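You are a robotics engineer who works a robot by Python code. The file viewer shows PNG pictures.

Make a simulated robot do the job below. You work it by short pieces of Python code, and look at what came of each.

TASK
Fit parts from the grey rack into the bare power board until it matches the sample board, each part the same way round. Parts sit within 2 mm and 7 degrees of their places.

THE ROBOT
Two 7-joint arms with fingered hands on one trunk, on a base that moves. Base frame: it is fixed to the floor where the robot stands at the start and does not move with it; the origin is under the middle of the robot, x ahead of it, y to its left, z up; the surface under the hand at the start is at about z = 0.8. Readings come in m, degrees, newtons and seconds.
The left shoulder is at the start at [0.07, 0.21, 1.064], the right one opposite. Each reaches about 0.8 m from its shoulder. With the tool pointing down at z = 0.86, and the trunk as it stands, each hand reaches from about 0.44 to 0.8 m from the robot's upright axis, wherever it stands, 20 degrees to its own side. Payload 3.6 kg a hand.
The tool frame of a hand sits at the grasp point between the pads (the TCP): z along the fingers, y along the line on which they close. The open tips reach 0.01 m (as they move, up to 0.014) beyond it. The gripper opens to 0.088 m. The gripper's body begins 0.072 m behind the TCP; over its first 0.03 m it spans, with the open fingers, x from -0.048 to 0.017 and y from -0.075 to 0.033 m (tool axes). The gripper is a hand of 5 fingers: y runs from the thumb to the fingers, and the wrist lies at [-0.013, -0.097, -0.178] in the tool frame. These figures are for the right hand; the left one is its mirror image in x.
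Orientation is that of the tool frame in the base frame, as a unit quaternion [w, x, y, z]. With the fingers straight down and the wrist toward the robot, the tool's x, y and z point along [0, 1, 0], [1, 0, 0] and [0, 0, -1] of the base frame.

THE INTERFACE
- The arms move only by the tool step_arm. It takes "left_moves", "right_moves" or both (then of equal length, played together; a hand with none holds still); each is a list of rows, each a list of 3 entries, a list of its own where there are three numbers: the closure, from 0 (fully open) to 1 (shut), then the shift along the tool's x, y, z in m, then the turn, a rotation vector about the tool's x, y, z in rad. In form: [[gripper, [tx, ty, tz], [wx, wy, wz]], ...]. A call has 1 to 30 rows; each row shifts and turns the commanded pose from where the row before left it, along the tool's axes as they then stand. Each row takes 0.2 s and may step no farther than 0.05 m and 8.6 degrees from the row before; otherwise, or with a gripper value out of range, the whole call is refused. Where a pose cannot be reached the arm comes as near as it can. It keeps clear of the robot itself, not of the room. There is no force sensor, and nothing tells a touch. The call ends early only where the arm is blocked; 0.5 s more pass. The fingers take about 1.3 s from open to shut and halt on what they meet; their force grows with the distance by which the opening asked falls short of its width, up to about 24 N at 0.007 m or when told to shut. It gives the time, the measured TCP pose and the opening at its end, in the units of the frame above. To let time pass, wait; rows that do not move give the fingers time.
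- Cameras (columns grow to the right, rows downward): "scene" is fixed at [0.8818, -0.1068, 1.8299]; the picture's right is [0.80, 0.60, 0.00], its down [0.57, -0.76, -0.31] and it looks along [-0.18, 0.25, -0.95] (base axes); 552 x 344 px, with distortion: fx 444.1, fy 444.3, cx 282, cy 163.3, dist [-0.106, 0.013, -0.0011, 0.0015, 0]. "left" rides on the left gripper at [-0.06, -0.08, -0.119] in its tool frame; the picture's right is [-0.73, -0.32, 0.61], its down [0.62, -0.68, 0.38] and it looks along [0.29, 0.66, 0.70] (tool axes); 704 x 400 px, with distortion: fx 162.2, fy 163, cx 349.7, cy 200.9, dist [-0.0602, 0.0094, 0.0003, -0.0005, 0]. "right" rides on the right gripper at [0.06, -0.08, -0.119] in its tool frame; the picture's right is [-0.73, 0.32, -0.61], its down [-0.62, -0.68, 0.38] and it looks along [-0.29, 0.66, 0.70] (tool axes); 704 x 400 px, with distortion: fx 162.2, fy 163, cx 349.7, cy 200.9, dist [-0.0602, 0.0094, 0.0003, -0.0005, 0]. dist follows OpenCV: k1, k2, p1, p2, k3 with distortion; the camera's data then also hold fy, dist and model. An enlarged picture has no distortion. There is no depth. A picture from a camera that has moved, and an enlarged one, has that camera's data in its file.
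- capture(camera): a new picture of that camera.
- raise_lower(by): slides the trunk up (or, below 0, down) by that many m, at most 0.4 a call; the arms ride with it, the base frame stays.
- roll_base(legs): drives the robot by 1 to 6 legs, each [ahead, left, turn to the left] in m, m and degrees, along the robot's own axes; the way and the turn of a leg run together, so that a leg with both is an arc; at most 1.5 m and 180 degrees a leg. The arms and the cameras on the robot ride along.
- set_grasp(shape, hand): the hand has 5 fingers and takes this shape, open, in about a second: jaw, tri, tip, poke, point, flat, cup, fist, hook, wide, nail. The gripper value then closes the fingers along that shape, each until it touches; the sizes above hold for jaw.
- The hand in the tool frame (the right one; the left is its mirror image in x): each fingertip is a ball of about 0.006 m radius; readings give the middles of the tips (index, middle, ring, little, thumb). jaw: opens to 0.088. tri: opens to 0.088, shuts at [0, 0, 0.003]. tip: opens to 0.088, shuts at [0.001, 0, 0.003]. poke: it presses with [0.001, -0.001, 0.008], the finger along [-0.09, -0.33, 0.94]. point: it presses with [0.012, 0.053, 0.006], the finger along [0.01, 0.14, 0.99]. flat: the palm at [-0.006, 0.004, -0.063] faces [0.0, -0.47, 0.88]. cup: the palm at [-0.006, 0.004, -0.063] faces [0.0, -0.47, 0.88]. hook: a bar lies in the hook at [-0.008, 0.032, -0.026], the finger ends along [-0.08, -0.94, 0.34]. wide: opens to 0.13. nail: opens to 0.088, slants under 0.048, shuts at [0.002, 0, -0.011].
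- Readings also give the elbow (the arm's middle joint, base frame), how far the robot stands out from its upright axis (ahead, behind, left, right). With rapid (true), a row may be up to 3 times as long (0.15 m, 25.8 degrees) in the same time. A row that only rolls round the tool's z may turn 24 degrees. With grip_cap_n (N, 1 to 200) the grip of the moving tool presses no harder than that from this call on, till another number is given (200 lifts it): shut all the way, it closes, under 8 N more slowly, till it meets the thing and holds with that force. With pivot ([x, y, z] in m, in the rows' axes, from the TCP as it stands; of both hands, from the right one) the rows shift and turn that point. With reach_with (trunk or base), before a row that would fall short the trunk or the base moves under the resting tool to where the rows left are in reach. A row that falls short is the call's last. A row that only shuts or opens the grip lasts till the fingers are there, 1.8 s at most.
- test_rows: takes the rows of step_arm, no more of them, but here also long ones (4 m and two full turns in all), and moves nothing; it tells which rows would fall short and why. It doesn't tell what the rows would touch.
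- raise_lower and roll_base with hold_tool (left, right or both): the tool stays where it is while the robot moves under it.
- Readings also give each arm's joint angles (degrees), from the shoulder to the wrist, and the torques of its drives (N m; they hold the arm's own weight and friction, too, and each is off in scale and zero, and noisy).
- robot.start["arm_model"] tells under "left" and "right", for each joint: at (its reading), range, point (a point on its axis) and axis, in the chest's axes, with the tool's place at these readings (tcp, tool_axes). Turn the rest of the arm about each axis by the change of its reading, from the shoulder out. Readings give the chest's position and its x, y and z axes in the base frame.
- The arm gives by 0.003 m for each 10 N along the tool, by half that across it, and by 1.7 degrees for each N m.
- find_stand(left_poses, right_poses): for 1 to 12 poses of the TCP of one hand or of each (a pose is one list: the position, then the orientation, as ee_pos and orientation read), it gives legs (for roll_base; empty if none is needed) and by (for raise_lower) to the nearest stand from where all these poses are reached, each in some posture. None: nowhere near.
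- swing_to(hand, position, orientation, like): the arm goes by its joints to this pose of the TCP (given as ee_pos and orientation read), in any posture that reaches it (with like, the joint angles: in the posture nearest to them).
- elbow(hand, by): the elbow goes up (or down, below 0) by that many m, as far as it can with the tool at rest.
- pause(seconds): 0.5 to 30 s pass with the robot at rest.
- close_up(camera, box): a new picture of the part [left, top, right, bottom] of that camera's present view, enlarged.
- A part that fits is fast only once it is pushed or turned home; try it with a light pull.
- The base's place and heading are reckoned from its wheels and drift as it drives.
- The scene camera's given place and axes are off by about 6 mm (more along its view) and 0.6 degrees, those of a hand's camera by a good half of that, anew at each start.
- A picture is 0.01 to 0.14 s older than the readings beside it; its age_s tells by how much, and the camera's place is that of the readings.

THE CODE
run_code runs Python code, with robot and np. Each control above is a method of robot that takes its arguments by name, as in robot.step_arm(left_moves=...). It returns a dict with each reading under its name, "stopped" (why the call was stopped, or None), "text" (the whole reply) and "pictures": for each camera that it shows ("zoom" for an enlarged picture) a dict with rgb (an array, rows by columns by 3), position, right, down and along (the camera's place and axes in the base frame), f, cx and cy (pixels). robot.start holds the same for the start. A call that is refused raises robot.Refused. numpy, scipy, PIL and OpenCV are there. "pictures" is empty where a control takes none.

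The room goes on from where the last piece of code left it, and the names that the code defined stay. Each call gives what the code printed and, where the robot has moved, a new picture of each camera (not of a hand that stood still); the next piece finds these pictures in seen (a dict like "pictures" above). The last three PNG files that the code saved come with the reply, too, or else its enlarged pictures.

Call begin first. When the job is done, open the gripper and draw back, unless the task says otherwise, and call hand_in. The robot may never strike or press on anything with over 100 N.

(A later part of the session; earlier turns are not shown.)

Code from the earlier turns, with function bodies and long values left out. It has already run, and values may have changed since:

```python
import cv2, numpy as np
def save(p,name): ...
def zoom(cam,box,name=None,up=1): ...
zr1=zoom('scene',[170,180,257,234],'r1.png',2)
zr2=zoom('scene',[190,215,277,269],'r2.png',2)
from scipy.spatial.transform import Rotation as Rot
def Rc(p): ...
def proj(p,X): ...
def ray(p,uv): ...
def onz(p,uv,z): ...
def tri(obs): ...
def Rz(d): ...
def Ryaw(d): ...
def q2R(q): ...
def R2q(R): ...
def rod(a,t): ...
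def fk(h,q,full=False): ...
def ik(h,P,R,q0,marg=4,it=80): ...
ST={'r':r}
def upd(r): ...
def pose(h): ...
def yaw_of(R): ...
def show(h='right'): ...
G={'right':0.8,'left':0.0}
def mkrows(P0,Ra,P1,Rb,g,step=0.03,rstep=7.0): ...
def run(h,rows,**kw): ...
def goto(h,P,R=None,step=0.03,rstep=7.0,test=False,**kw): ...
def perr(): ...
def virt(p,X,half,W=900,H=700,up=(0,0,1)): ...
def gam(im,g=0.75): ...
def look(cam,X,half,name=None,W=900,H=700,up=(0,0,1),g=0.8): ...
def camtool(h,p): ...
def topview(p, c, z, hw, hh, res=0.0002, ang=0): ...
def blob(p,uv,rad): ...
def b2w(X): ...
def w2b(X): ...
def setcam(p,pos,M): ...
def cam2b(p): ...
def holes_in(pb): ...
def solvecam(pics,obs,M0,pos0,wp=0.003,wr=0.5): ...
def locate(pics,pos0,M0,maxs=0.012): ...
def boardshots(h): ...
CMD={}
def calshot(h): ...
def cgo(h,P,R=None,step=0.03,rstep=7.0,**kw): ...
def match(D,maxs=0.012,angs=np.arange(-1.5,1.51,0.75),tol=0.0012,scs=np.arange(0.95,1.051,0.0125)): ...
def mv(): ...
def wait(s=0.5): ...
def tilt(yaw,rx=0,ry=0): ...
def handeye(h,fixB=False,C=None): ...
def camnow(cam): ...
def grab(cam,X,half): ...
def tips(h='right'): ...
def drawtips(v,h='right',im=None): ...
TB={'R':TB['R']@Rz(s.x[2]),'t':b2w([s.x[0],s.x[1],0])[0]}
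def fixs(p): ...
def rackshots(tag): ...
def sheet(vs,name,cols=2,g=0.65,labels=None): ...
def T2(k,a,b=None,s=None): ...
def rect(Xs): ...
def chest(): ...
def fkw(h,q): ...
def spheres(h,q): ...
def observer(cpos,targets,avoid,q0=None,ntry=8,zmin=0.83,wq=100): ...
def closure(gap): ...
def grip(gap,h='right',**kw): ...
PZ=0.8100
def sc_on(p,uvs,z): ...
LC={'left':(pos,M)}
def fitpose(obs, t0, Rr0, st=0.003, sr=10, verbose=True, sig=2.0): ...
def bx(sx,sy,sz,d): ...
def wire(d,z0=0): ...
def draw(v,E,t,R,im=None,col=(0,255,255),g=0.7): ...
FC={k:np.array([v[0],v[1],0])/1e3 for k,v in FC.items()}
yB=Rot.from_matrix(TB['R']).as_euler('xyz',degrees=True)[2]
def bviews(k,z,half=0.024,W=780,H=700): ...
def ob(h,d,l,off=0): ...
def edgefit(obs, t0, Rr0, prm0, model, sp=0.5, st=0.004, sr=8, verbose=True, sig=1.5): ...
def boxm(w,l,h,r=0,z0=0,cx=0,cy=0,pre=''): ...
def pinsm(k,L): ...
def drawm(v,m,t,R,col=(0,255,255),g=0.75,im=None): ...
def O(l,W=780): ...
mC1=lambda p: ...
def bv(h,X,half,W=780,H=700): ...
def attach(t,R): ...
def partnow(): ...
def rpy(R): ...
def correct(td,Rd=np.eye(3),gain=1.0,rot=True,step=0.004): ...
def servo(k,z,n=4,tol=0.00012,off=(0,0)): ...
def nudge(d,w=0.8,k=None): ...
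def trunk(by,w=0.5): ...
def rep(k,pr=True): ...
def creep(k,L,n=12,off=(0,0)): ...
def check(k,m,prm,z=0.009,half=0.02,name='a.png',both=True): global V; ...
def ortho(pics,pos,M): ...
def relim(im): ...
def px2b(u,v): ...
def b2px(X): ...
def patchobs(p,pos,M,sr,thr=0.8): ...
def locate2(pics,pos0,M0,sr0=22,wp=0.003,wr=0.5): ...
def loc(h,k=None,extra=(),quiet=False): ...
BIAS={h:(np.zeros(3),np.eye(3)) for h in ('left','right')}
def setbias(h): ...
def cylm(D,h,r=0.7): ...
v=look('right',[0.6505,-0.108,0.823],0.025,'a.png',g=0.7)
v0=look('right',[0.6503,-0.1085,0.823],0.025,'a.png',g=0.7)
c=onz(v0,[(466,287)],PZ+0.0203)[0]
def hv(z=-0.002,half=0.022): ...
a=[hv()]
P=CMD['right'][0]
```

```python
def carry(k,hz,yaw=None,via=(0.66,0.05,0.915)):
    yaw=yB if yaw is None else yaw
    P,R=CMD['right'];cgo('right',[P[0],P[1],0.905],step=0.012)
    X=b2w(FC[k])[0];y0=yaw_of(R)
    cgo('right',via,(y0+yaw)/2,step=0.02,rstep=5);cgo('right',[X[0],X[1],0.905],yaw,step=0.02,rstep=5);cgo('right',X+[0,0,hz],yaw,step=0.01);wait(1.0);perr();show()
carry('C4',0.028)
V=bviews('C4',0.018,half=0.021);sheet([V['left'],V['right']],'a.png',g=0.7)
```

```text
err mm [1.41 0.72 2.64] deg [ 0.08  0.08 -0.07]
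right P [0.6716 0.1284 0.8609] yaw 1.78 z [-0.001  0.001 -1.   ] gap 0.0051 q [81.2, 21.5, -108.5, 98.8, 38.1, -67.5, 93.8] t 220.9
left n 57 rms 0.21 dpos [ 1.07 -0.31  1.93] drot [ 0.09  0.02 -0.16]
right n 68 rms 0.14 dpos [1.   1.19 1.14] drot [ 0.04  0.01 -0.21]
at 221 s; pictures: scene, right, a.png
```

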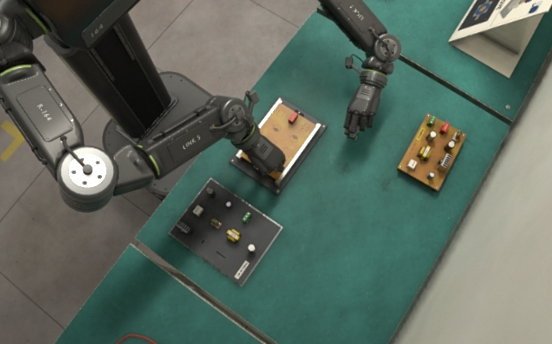

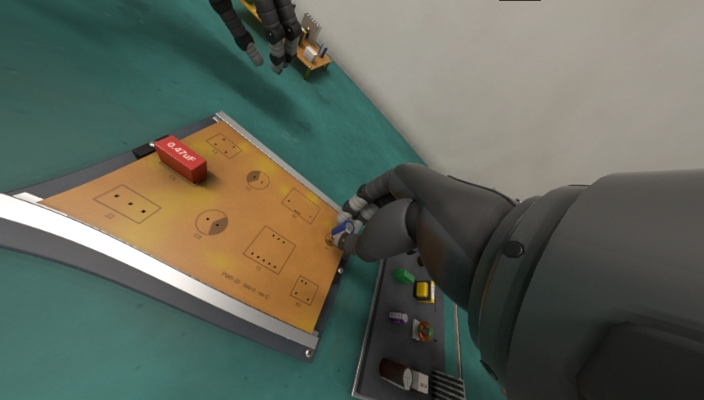

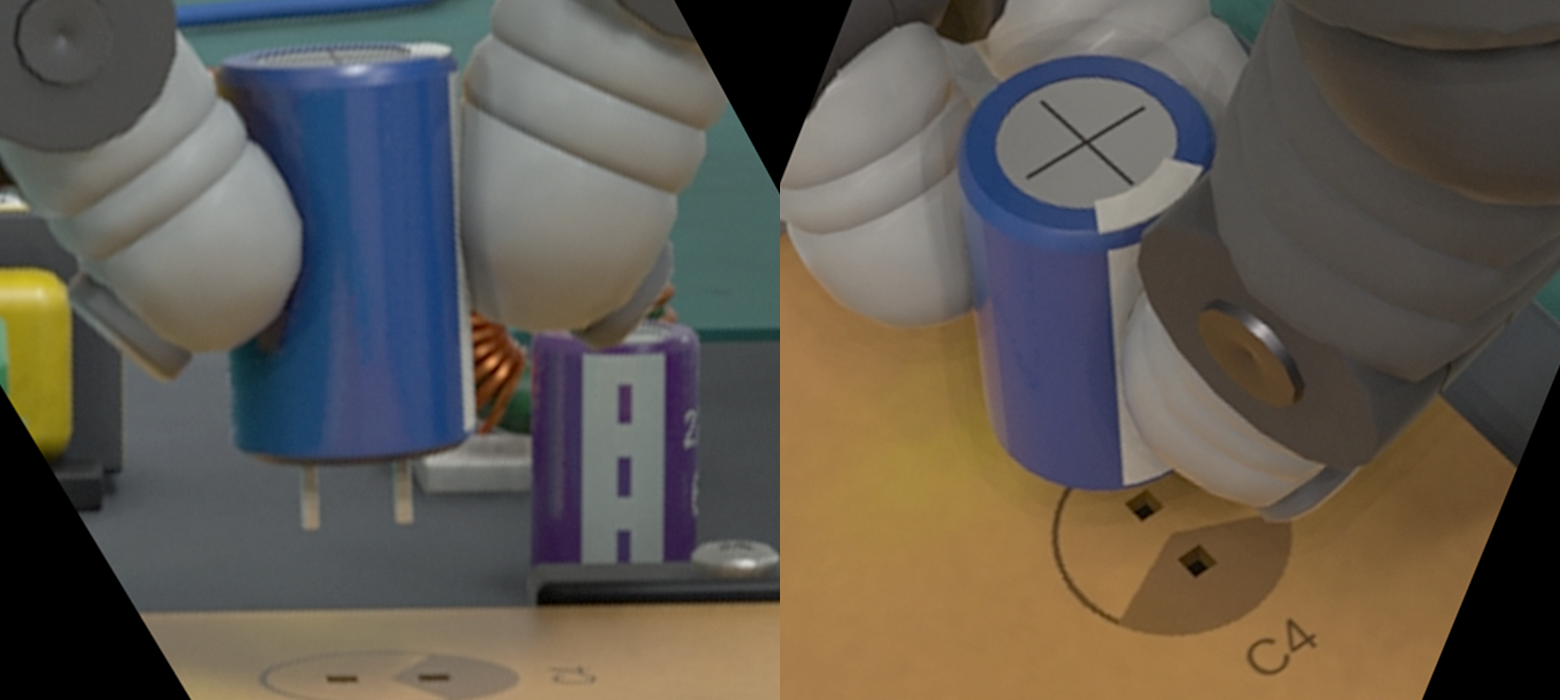

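```python
def mcap(k):
    def m(p):
        D,h,c=p['D'],p['h'],p['c'];r=0.7
        d={'tc':[0,0,h],'top':('circ',(0,0,h-r),D/2-r,r),'bot':('circ',(0,0,r),D/2-r,r),'side':((0,0,0),(0,0,h),D/2),
           '+x':[c,0,h],'-x':[-c,0,h],'+y':[0,c,h],'-y':[0,-c,h],'lx':((-c,0,h),(c,0,h),0),'ly':((0,-c,h),(0,c,h),0)}
        return {**d,**pinsm(k,p['L'])}
    return m
mC4=mcap('C4')
o=O([('p1',(311,529)),('p0',(404,523)),('pl1',(310,475)),('pl0',(402,470)),('side',(475,415),(233,430),(230,370),(966,220),(990,410)),('tc',(337,55),(1086,142)),('bot',(352,464),(1100,490),(1020,463)),
 ('+x',(1041,100)),('lx',(1132,184)),('+y',(1028,178)),('-y',(1145,107)),('top',(1085,55),(960,160))])
t,R,pC4=edgefit(o,FC['C4']+[0,0,0.012],np.eye(3),dict(D=12.5,h=20.3,c=3.6,L=4.2),mC4)
sheet([drawm(V[h],mC4(pC4),t,R) for h in V],'a.png')
```

```text
t [ 24.1  -63.27  13.31] rpy [-0.2   2.57  0.36] sd [0.03 0.08 0.07] [0.25 0.16 0.69] {'D': 12.86, 'h': 20.94, 'c': 3.71, 'L': 4.44}
   res [1, 0, 1, 0, -1, 0, 2, 0, 0, 0, 0, -1, -1, 1, 0, 0, -1, 0, 1, 1, 1, -1, 0, 0, 0, 0, -1]
at 221 s; pictures: a.png
```

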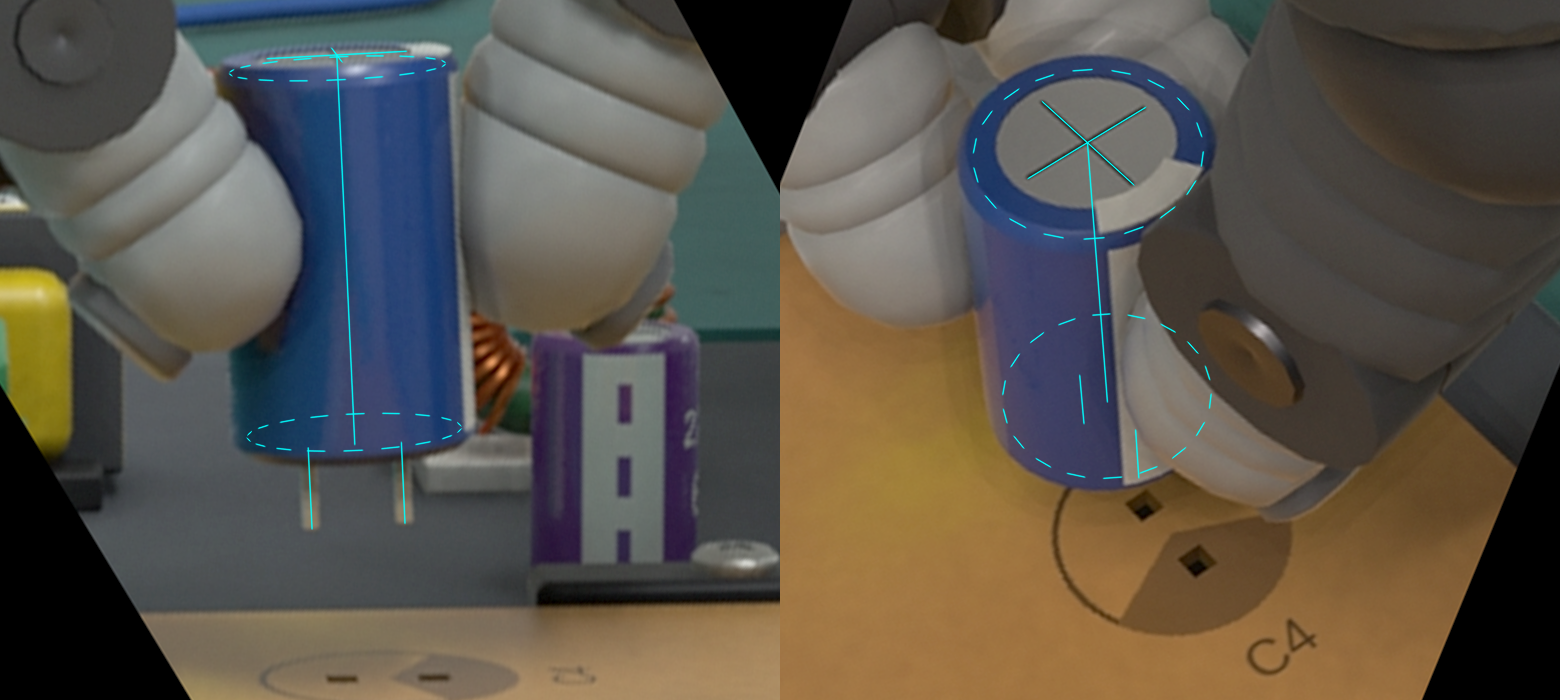

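```python
def loc(h,k=None,extra=(),quiet=False):
    if h=='left': pics=[grab('left',b2w([x,y,0])[0],0.034) for x,y in [(-0.03,0.055),(0.025,0.055),(-0.025,-0.035),(0.025,-0.035)]]
    else: pics=[grab(h,b2w([x,y,0])[0],0.042) for x,y in [(-0.028,0.05),(-0.028,-0.04),(0.028,0.045),(0.028,-0.04)]]
    pics+=list(extra)
    pb=cam2b(pics[0]);p0=pb['position']+BIAS[h][0];M0=Rc(pb)@BIAS[h][1]
    pos,M,rms,n,obs=locate2(pics,p0,M0)
    if not quiet or n<8 or rms>0.4: print(h,'n',n,'rms %.2f'%rms,'dpos',np.round((pos-pb['position'])*1e3,2),'drot',np.round(np.degrees(Rot.from_matrix(M.T@Rc(pb)).as_rotvec()),2))
    if n<5: raise RuntimeError('lost '+h)
    LC[h]=(pos,M);LC[h+'_obs']=obs;return pos,M
def approach(k,L):
    correct(FC[k]+[0,0,(L+4)/1e3]);wait(1.0);e=rep(k)
    correct(FC[k]+[0,0,(L+1.6)/1e3],gain=0.8);wait(1.0)
attach(t,R);approach('C4',4.44)
creep('C4',4.44)
check('C4',mC4,pC4,z=0.011,half=0.018)
```

```text
part [-0.21 -1.3   8.38] [ 0.07 -0.21 -0.11] cmd [-2.77 -2.78 23.  ] 0.0046
    part [-0.63 -0.55  7.66] [ 0.03 -0.19  0.39] cmd [-2.54 -1.72 21.14] 0.0044
    part [ 0.32 -0.25  5.68] [ 0.03 -0.17  0.39] cmd [-2.19 -1.42 19.57] 0.004
    part [ 0.55 -0.28  4.94] [ 0.04 -0.16  0.4 ] cmd [-2.37 -1.28 19.19] 0.0033
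    part [-0.29  1.16  4.32] [ 0.04 -0.18  0.4 ] cmd [-2.67 -1.13 19.25] 0.0033
    part [-0.25 -0.03  4.83] [ 0.04 -0.18  0.39] cmd [-2.51 -1.77 19.68] 0.0033
    part [-0.23 -0.08  4.82] [ 0.04 -0.18  0.4 ] cmd [-2.37 -1.75 19.81] 0.0033
    part [-0.41 -0.44  5.27] [ 0.04 -0.19  0.4 ] cmd [-2.24 -1.71 19.94] 0.0033
    part [-0.41 -0.45  5.26] [ 0.03 -0.21  0.4 ] cmd [-2.02 -1.46 19.8 ] 0.0033
    part [-0.19 -0.48  4.52] [ 0.03 -0.19  0.41] cmd [-1.79 -1.21 19.67] 0.0033
    part [0.28 0.9  4.83] [ 0.03 -0.18  0.41] cmd [-1.69 -0.95 19.98] 0.0033
    part [-0.3   0.24  5.15] [ 0.03 -0.2   0.4 ] cmd [-1.84 -1.44 20.11] 0.0033
    part [-0.06  0.21  5.46] [ 0.04 -0.2   0.4 ] cmd [-1.67 -1.58 20.04] 0.0033
    part [0.59 0.36 4.13] [ 0.05 -0.21  0.4 ] cmd [-1.65 -1.68 17.72] 0.0033
left n 55 rms 0.21 dpos [ 0.97 -0.67  1.98] drot [ 0.08  0.01 -0.15]
right n 66 rms 0.17 dpos [-0.76 -0.22  1.66] drot [ 0.17 -0.41  0.08]
at 240 s; pictures: scene, right, a.png
```

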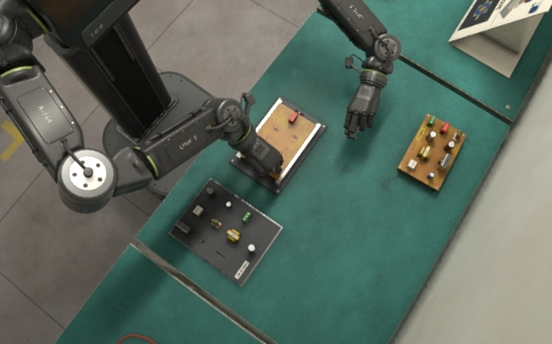

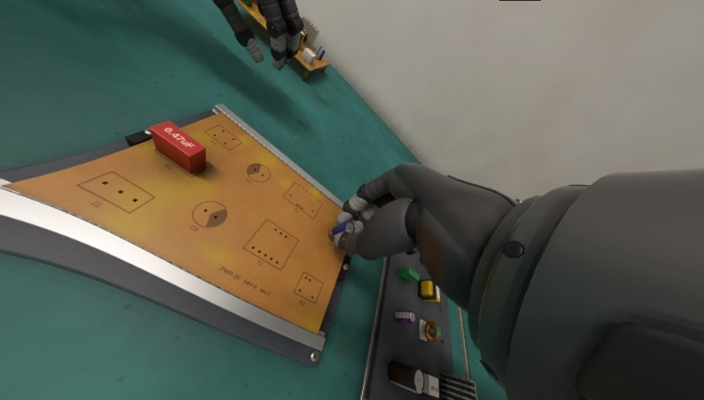

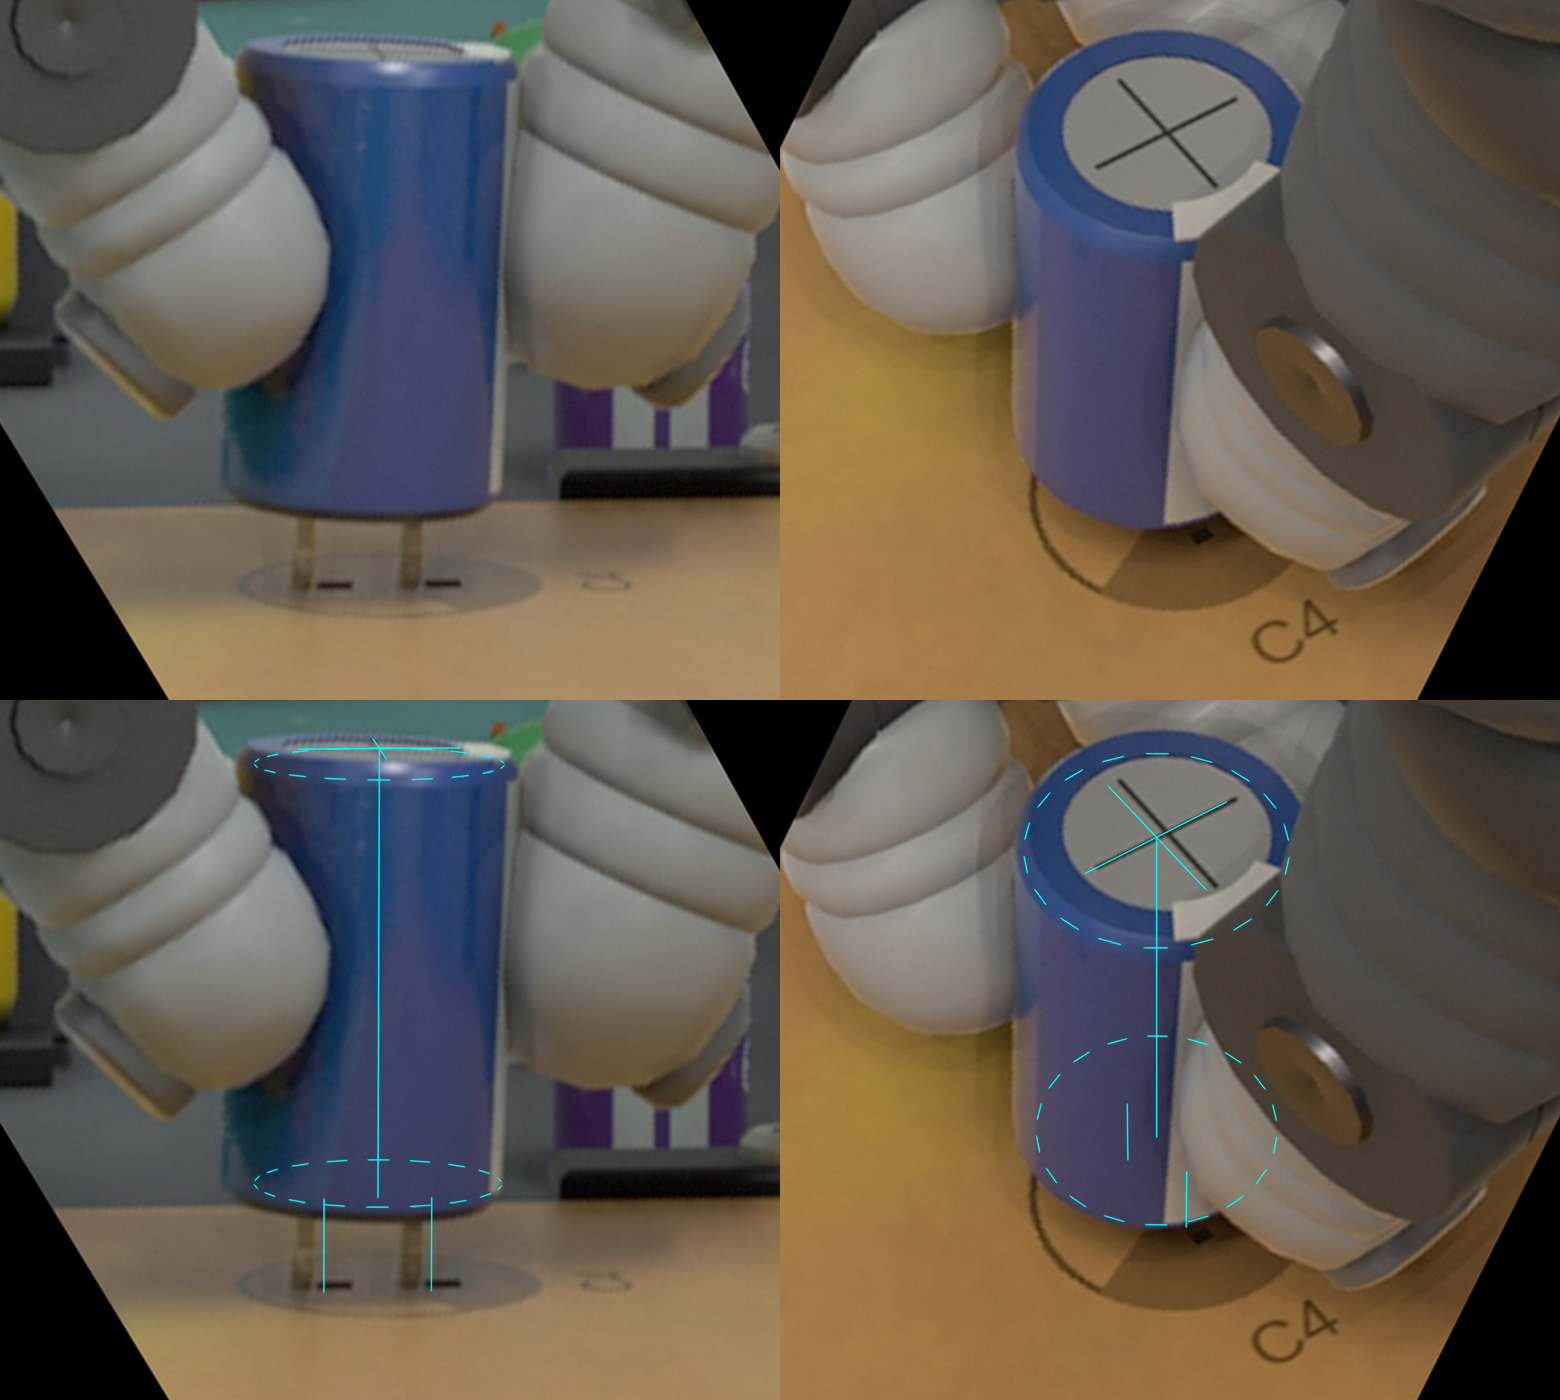

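```python
nudge((0,0,2.5),k='C4');print(ST['r']['right_fingertips'])
V=bviews('C4',0.012,half=0.018);sheet([V['left'],V['right']],'a.png',g=0.7)
```

```text
(0, 0, 2.5)    part [ 0.87 -0.69  5.06] [ 0.04 -0.19  0.4 ] cmd [-1.65 -1.68 20.22] 0.0033
[[0.0079, 0.0102, 0.0034], [-0.0081, 0.0086, 0.004], [-0.0211, -0.0043, -0.0548], [-0.0302, -0.0049, -0.0595], [-0.0007, -0.0095, 0.0024]]
left n 55 rms 0.21 dpos [ 1.13 -0.64  1.94] drot [ 0.08  0.02 -0.15]
right n 66 rms 0.17 dpos [-0.42 -1.27  0.11] drot [ 0.17 -0.39  0.09]
at 242 s; pictures: scene, a.png
```

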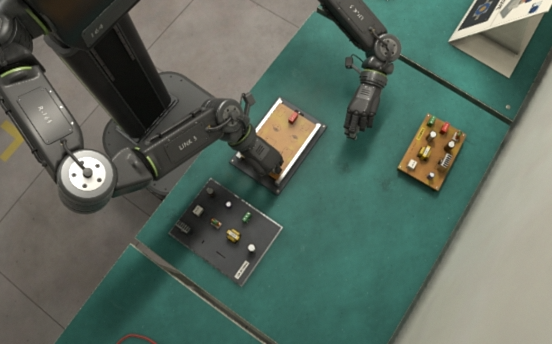

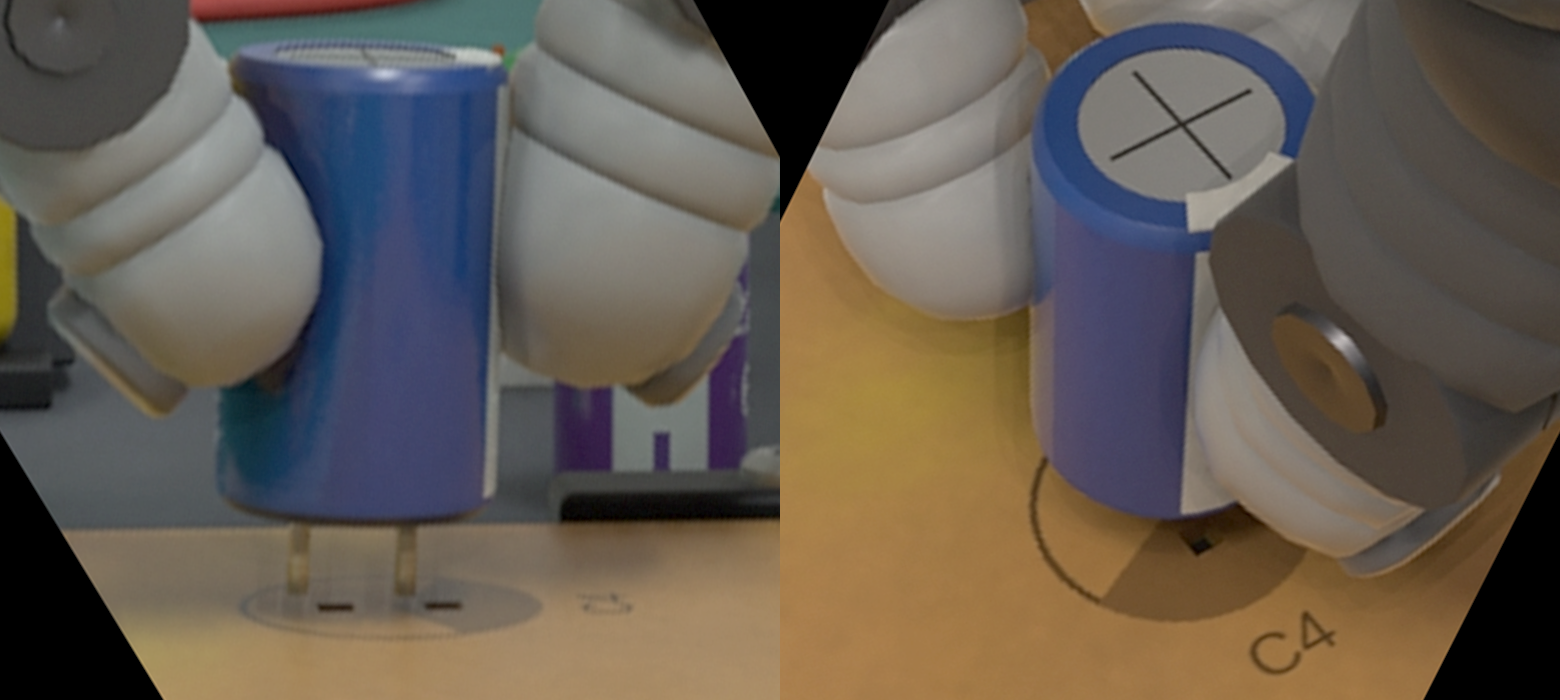

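```python
o=O([('p1',(297,595)),('p0',(405,595)),('pl1',(299,530)),('pl0',(406,532)),('side',(498,470),(217,480),(219,410),(1031,330),(1031,420)),('tc',(370,55),(1182,124)),('bot',(355,526),(1165,519),(1070,484)),
 ('+x',(1133,71)),('lx',(1231,178)),('+y',(1111,159)),('-y',(1252,90)),('top',(1180,23),(1033,140))])
t,R,_=edgefit(o,FC['C4']+[0,0,0.005],np.eye(3),pC4,mC4,sp=0.03)
attach(t,R);correct(FC['C4']+[0,0,0.0062]);wait(1.0);rep('C4')
check('C4',mC4,pC4,z=0.011,half=0.018,both=False)
```

```text
t [ 23.58 -66.84   4.71] rpy [ 1.04 -1.95  0.71] sd [0.03 0.06 0.04] [0.19 0.14 0.59] {'D': 12.87, 'h': 20.94, 'c': 3.71, 'L': 4.44}
   res [1, 0, 0, 1, 1, 1, 4, -1, -1, 1, 1, -1, -2, 0, 0, 3, -1, -1, 1, 1, 0, 0, 0, 0, 0, 1, 0]
    part [-0.24  0.06  6.97] [ 0.15  0.27 -0.26] cmd [-2.66 -0.55 21.78] 0.0033
left n 57 rms 0.21 dpos [ 1.14 -0.64  1.92] drot [ 0.08  0.02 -0.15]
right n 64 rms 0.26 dpos [ 0.22 -1.18  1.43] drot [ 0.31 -0.12 -0.18]
at 244 s; pictures: scene, a.png
```

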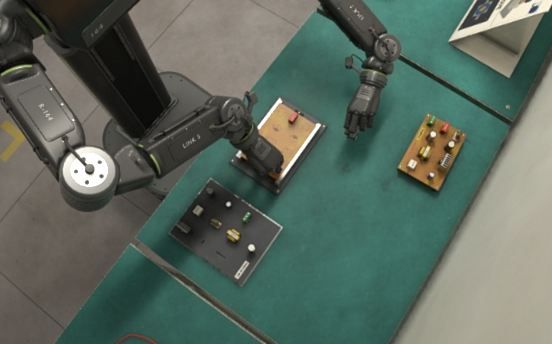

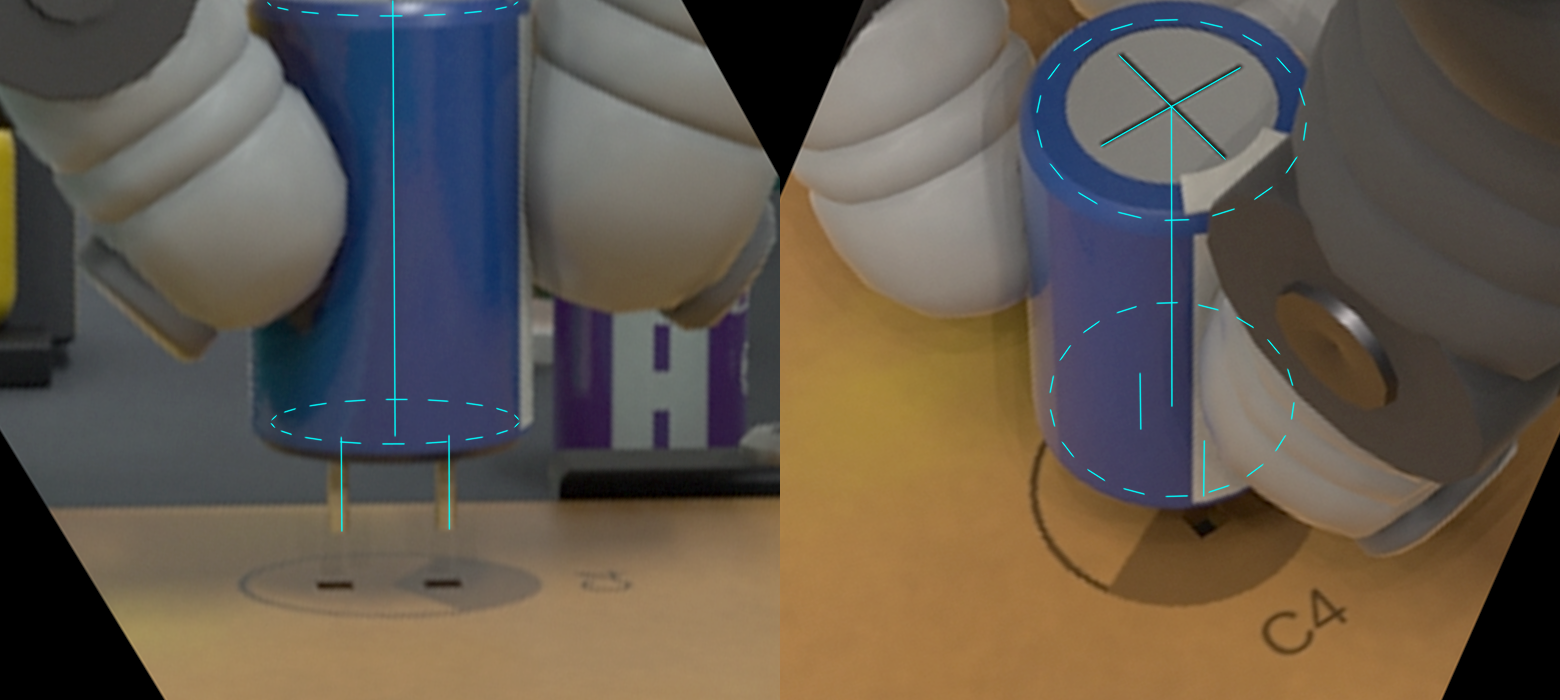

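```python
def creep(k,L,n=10,off=(0,0),tol=0.3):
    e=rep(k)
    for i in range(n):
        ex=e[:2]-off;tip=e[2]-L
        if tip<-0.35: return e
        if np.abs(ex).max()<tol and tip<0.9:
            nudge((-0.4*ex[0],-0.4*ex[1],-(tip+1.0)));return rep(k)
        nudge((-0.5*ex[0],-0.5*ex[1],-0.6*(tip-0.65)));e=rep(k)
    print('not aligned')
creep('C4',4.44,off=(-0.1,0))
check('C4',mC4,pC4,z=0.009,half=0.018,both=False)
```

```text
part [-0.24  0.06  6.97] [ 0.15  0.27 -0.26] cmd [-2.66 -0.55 21.78] 0.0033
    part [-0.04  0.05  6.17] [ 0.16  0.32 -0.26] cmd [-2.59 -0.58 20.65] 0.0033
    part [0.16 0.05 5.42] [ 0.16  0.29 -0.26] cmd [-2.62 -0.61 20.01] 0.0033
    part [0.09 0.77 5.1 ] [ 0.16  0.28 -0.26] cmd [-2.75 -0.63 19.81] 0.0033
    part [-0.49  0.1   4.33] [ 0.17  0.3  -0.26] cmd [-2.84 -1.01 19.8 ] 0.0033
    part [-0.48  0.13  4.4 ] [ 0.15  0.29 -0.26] cmd [-2.65 -1.06 20.26] 0.0033
    part [-0.24  0.07  5.68] [ 0.16  0.3  -0.27] cmd [-2.46 -1.13 20.67] 0.0033
    part [-0.27  0.1   5.66] [ 0.15  0.3  -0.26] cmd [-2.39 -1.17 20.32] 0.0033
    part [-0.08  0.1   4.89] [ 0.15  0.28 -0.26] cmd [-2.3  -1.22 19.98] 0.0033
    part [0.2  0.06 3.14] [ 0.16  0.3  -0.27] cmd [-2.31 -1.26 18.53] 0.0033
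left n 55 rms 0.21 dpos [ 1.13 -0.62  1.93] drot [ 0.09  0.02 -0.15]
right n 64 rms 0.25 dpos [ 0.39 -0.5   0.92] drot [ 0.33 -0.09 -0.18]
at 255 s; pictures: scene, right, a.png
```

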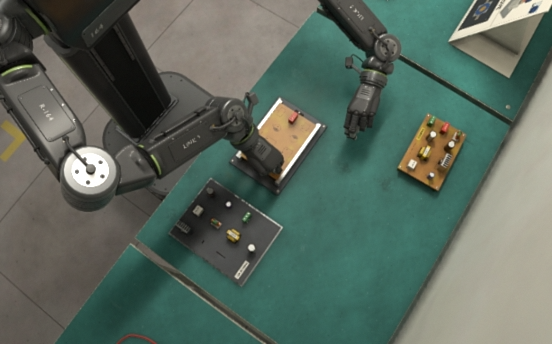

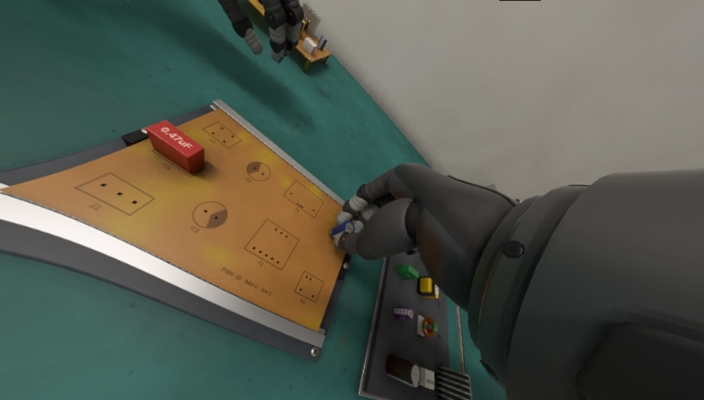

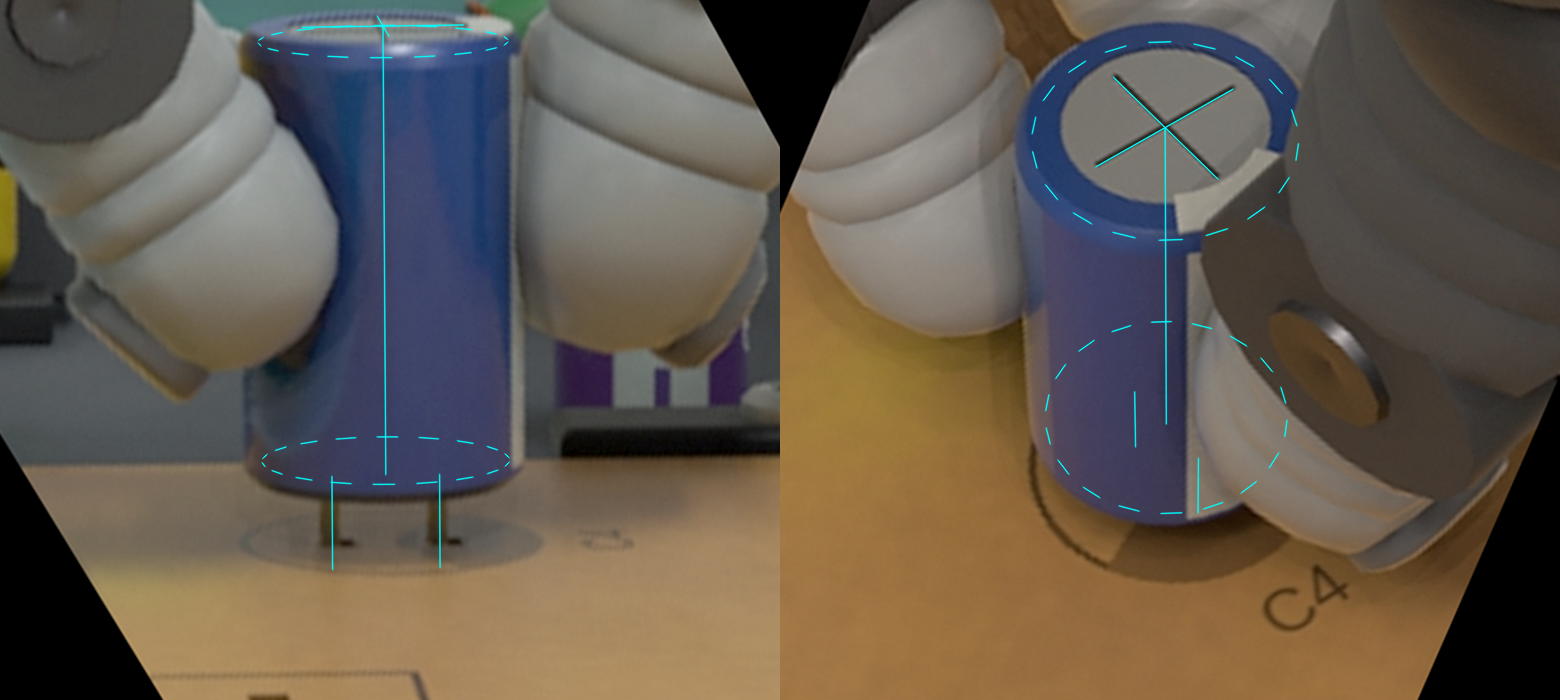

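```python
def seat(k,m,prm,gap,z=0.01,half=0.02,over=1.5,off=(0,0)):
    global V
    e=rep(k);tot=e[2]+over
    n=int(np.ceil(tot/1.6))
    for i in range(n): e=nudge((-0.3*(e[0]-off[0]),-0.3*(e[1]-off[1]),-tot/n),k=k)
    mm=m({**prm,'r':0}) if 'r' in prm else m(prm)
    V=bviews(k,z,half=half);a=[drawm(V[h],mm,FC[k],np.eye(3)) for h in V]
    if gap:
        grip(gap);wait(0.5)
        cgo('right',CMD['right'][0]+[0,0,0.022],step=0.006);wait(0.8)
        V=bviews(k,z,half=half);a+=[drawm(V[h],mm,FC[k],np.eye(3)) for h in V]
    sheet(a,'a.png')
seat('C4',mC4,pC4,0.024,half=0.018,off=(-0.1,0))
```

```text
part [0.2  0.06 3.14] [ 0.16  0.3  -0.27] cmd [-2.31 -1.26 18.53] 0.0033
(np.float64(-0.08872536529024223), np.float64(-0.019333699409175564), np.float64(-1.5471802881110712))    part [0.28 0.03 1.43] [ 0.16  0.29 -0.3 ] cmd [-2.4  -1.28 16.98] 0.0033
(np.float64(-0.11308021638993926), np.float64(-0.009187868476742689), np.float64(-1.5471802881110712))    part [ 0.4  -0.06  0.35] [ 0.15  0.27 -0.37] cmd [-2.51 -1.29 15.43] 0.0033
(np.float64(-0.1490726894581641), np.float64(0.01909821247283311), np.float64(-1.5471802881110712))    part [ 0.13 -0.27 -0.69] [ 0.15  0.26 -0.34] cmd [-2.66 -1.27 13.88] 0.0057
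left n 54 rms 0.19 dpos [ 1.11 -0.55  1.89] drot [ 0.07  0.01 -0.23]
right n 62 rms 0.25 dpos [ 0.66 -0.7   1.67] drot [ 0.32 -0.13 -0.25]
left n 53 rms 0.17 dpos [ 1.27 -0.66  1.92] drot [ 0.08  0.02 -0.23]
right n 65 rms 0.20 dpos [-1.58  0.46 -0.19] drot [ 0.32 -0.12 -0.24]
at 263 s; pictures: scene, right, a.png
```

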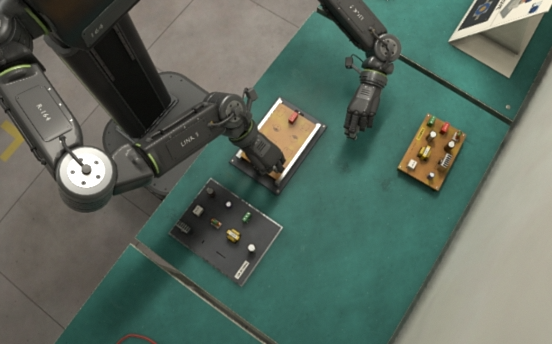

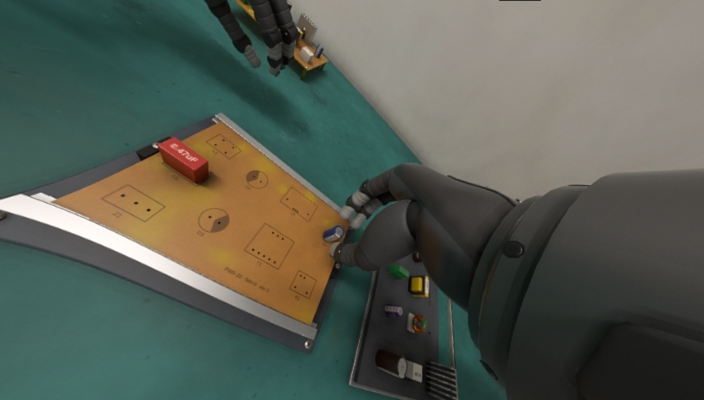

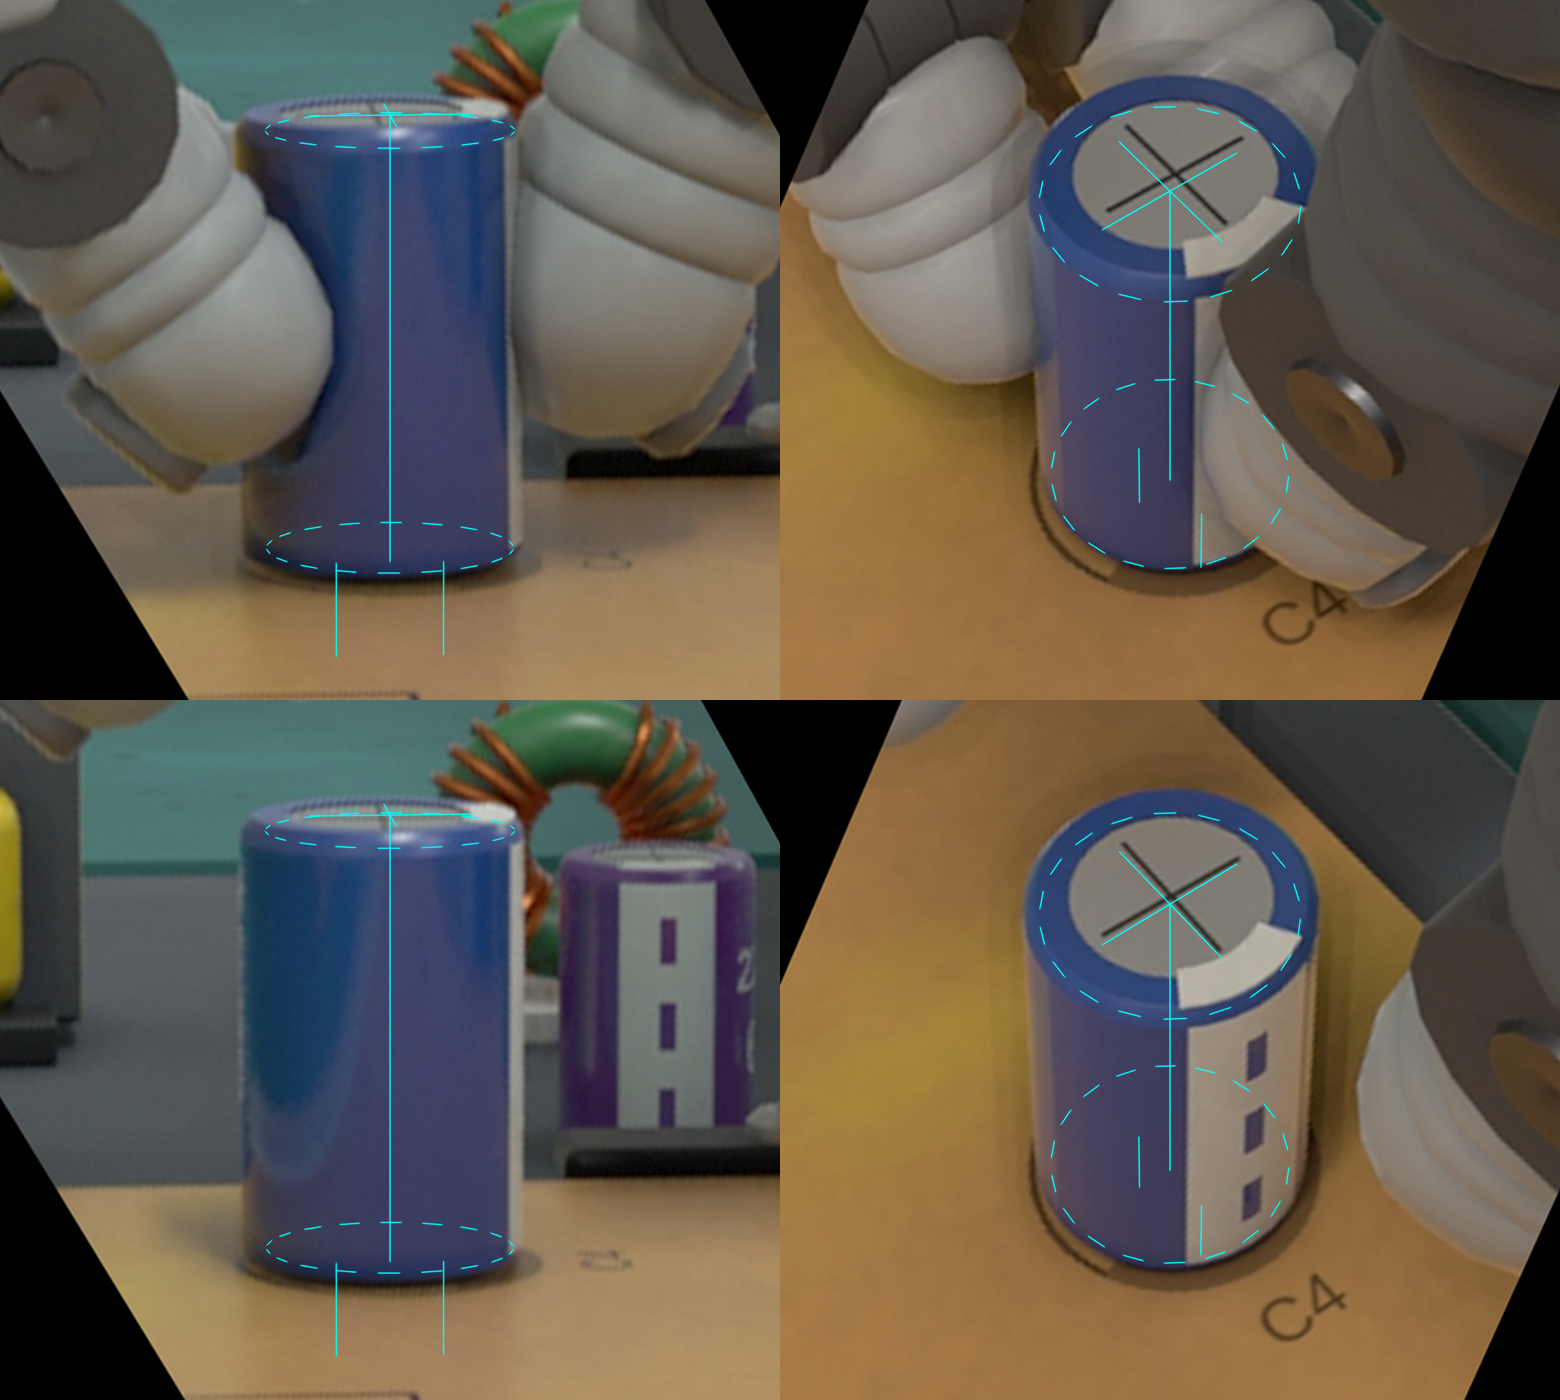

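```python
def nudge(d,w=0.8,k=None):
    cgo('right',CMD['right'][0]+TB['R']@(np.array(d,float)/1e3),step=0.002)
    if w: wait(w)
    if k: print(np.round(d,2),end='');return rep(k)
P=CMD['right'][0];cgo('right',[P[0],P[1],0.91],yB);cgo('right',[0.62,-0.03,0.92],90);show()
c,A=chest();print(c)
for dz in (0.05,0.1,0.14,0.18):
    q=ST['r']['right_joint angles'];out=[]
    for yaw in range(90,183,23):
        q,e=ik('right',A.T@(np.array([0.597,-0.059,0.87])-c-[0,0,dz]),A.T@Ryaw(yaw),q,marg=2)
    out.append((np.round(q).tolist(),round(e,4)))
    q,e=ik('right',A.T@(np.array([0.597,-0.059,0.822])-c-[0,0,dz]),A.T@Ryaw(182),q,marg=2);out.append((np.round(q).tolist(),round(e,4)))
    print(dz,out)
```

```text
right P [ 0.6197 -0.0295  0.9246] yaw 89.89 z [ 0.002  0.004 -1.   ] gap 0.023 q [90.7, 54.8, -107.6, 98.2, 122.3, -50.7, -63.6] t 267.5
[0.1433 0.1484 1.1948]
0.05 [([93.0, 21.0, -139.0, 70.0, 135.0, -79.0, -154.0], np.float64(0.0002)), ([84.0, 20.0, -135.0, 62.0, 131.0, -79.0, -156.0], np.float64(0.0002))]
0.1 [([84.0, 20.0, -135.0, 62.0, 130.0, -79.0, -156.0], np.float64(0.0002)), ([75.0, 16.0, -133.0, 50.0, 129.0, -79.0, -160.0], np.float64(0.0002))]
0.14 [([77.0, 17.0, -133.0, 52.0, 129.0, -79.0, -159.0], np.float64(0.0002)), ([68.0, 9.0, -140.0, 35.0, 137.0, -79.0, -168.0], np.float64(0.0006))]
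0.18 [([70.0, 11.0, -137.0, 39.0, 134.0, -79.0, -166.0], np.float64(0.0004)), ([60.0, 7.0, -134.0, 25.0, 131.0, -79.0, -170.0], np.float64(0.0131))]
at 267 s; pictures: scene, right
```

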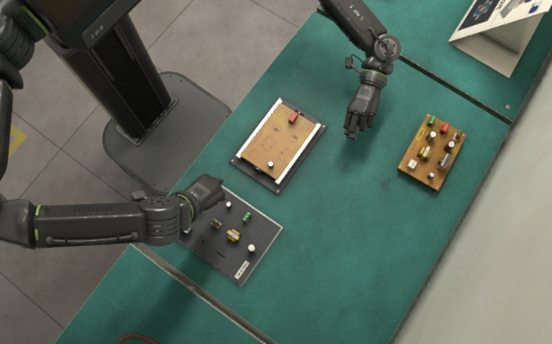

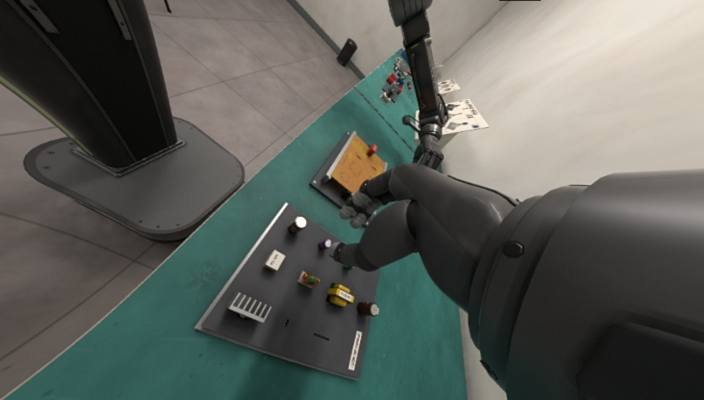

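```python
trunk(0.08)
def ctest(h,wps):
    P,R=CMD[h];rows=[]
    for P1,y in wps:
        R1=Ryaw(y) if np.isscalar(y) else y;rows+=mkrows(P,R,np.array(P1,float),R1,G[h],0.04,8);P,R=np.array(P1,float),R1
    t=robot.test_rows(**{h+'_moves':rows});print(len(rows),t['text'][:600])
ctest('right',[([0.597,-0.059,0.91],140),([0.597,-0.059,0.88],182),([0.597,-0.059,0.822],182)])
```

```text
15 every row is in reach
right fingertips at the last pose, as now bent (base frame): [[0.58, -0.065, 0.822], [0.58, -0.05, 0.822], [0.603, -0.037, 0.871], [0.603, -0.027, 0.877], [0.617, -0.057, 0.822]]
at 270 s; pictures: scene, right, left
```

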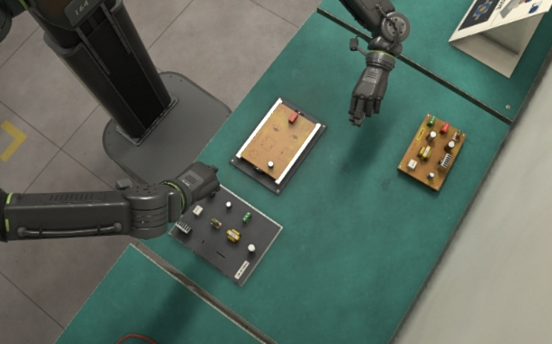

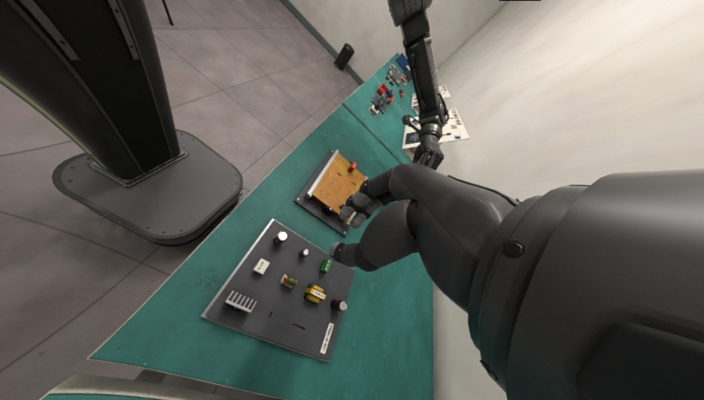

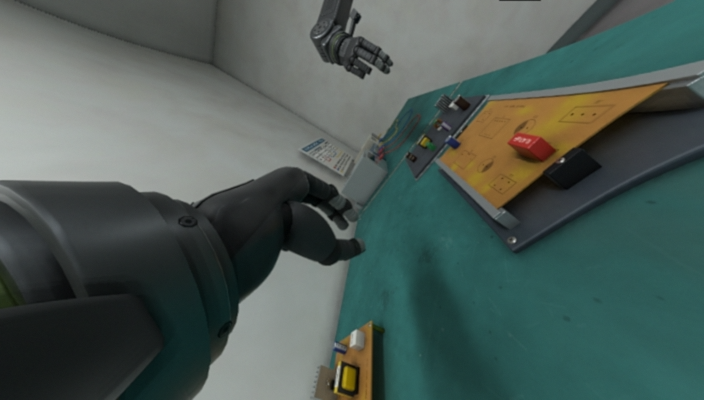

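```python
c=sc_on(zr1,[(357,321),(421,367),(358,448),(294,402)],PZ+0.015);print(c.mean(0))
grip(0.026)
cgo('right',[0.597,-0.059,0.91],140,rstep=5);cgo('right',[0.597,-0.059,0.88],182,rstep=5);wait(0.5);perr();show()
cgo('right',[0.597,-0.059,0.85],182,step=0.01);wait(1);perr();show()
v=look('right',[0.597,-0.059,0.822],0.04,'a.png',g=0.7)
```

```text
[ 0.59683758 -0.0588661   0.825     ]
   err mm [-0.7  0.9  3.8] deg [ 0.16  0.16 -0.06]
right P [ 0.5962 -0.058   0.8839] yaw -178.05 z [-0.003  0.003 -1.   ] gap 0.0249 q [88.4, 23.2, -133.0, 68.8, 129.1, -80.7, -152.3] t 276.1
   err mm [-0.5  1.9  2.6] deg [ 0.16  0.16 -0.06]
right P [ 0.5964 -0.0571  0.8524] yaw -178.05 z [-0.003  0.003 -1.   ] gap 0.0249 q [83.2, 21.3, -132.0, 63.1, 127.8, -79.9, -154.2] t 278.3
at 278 s; pictures: scene, right, a.png
```

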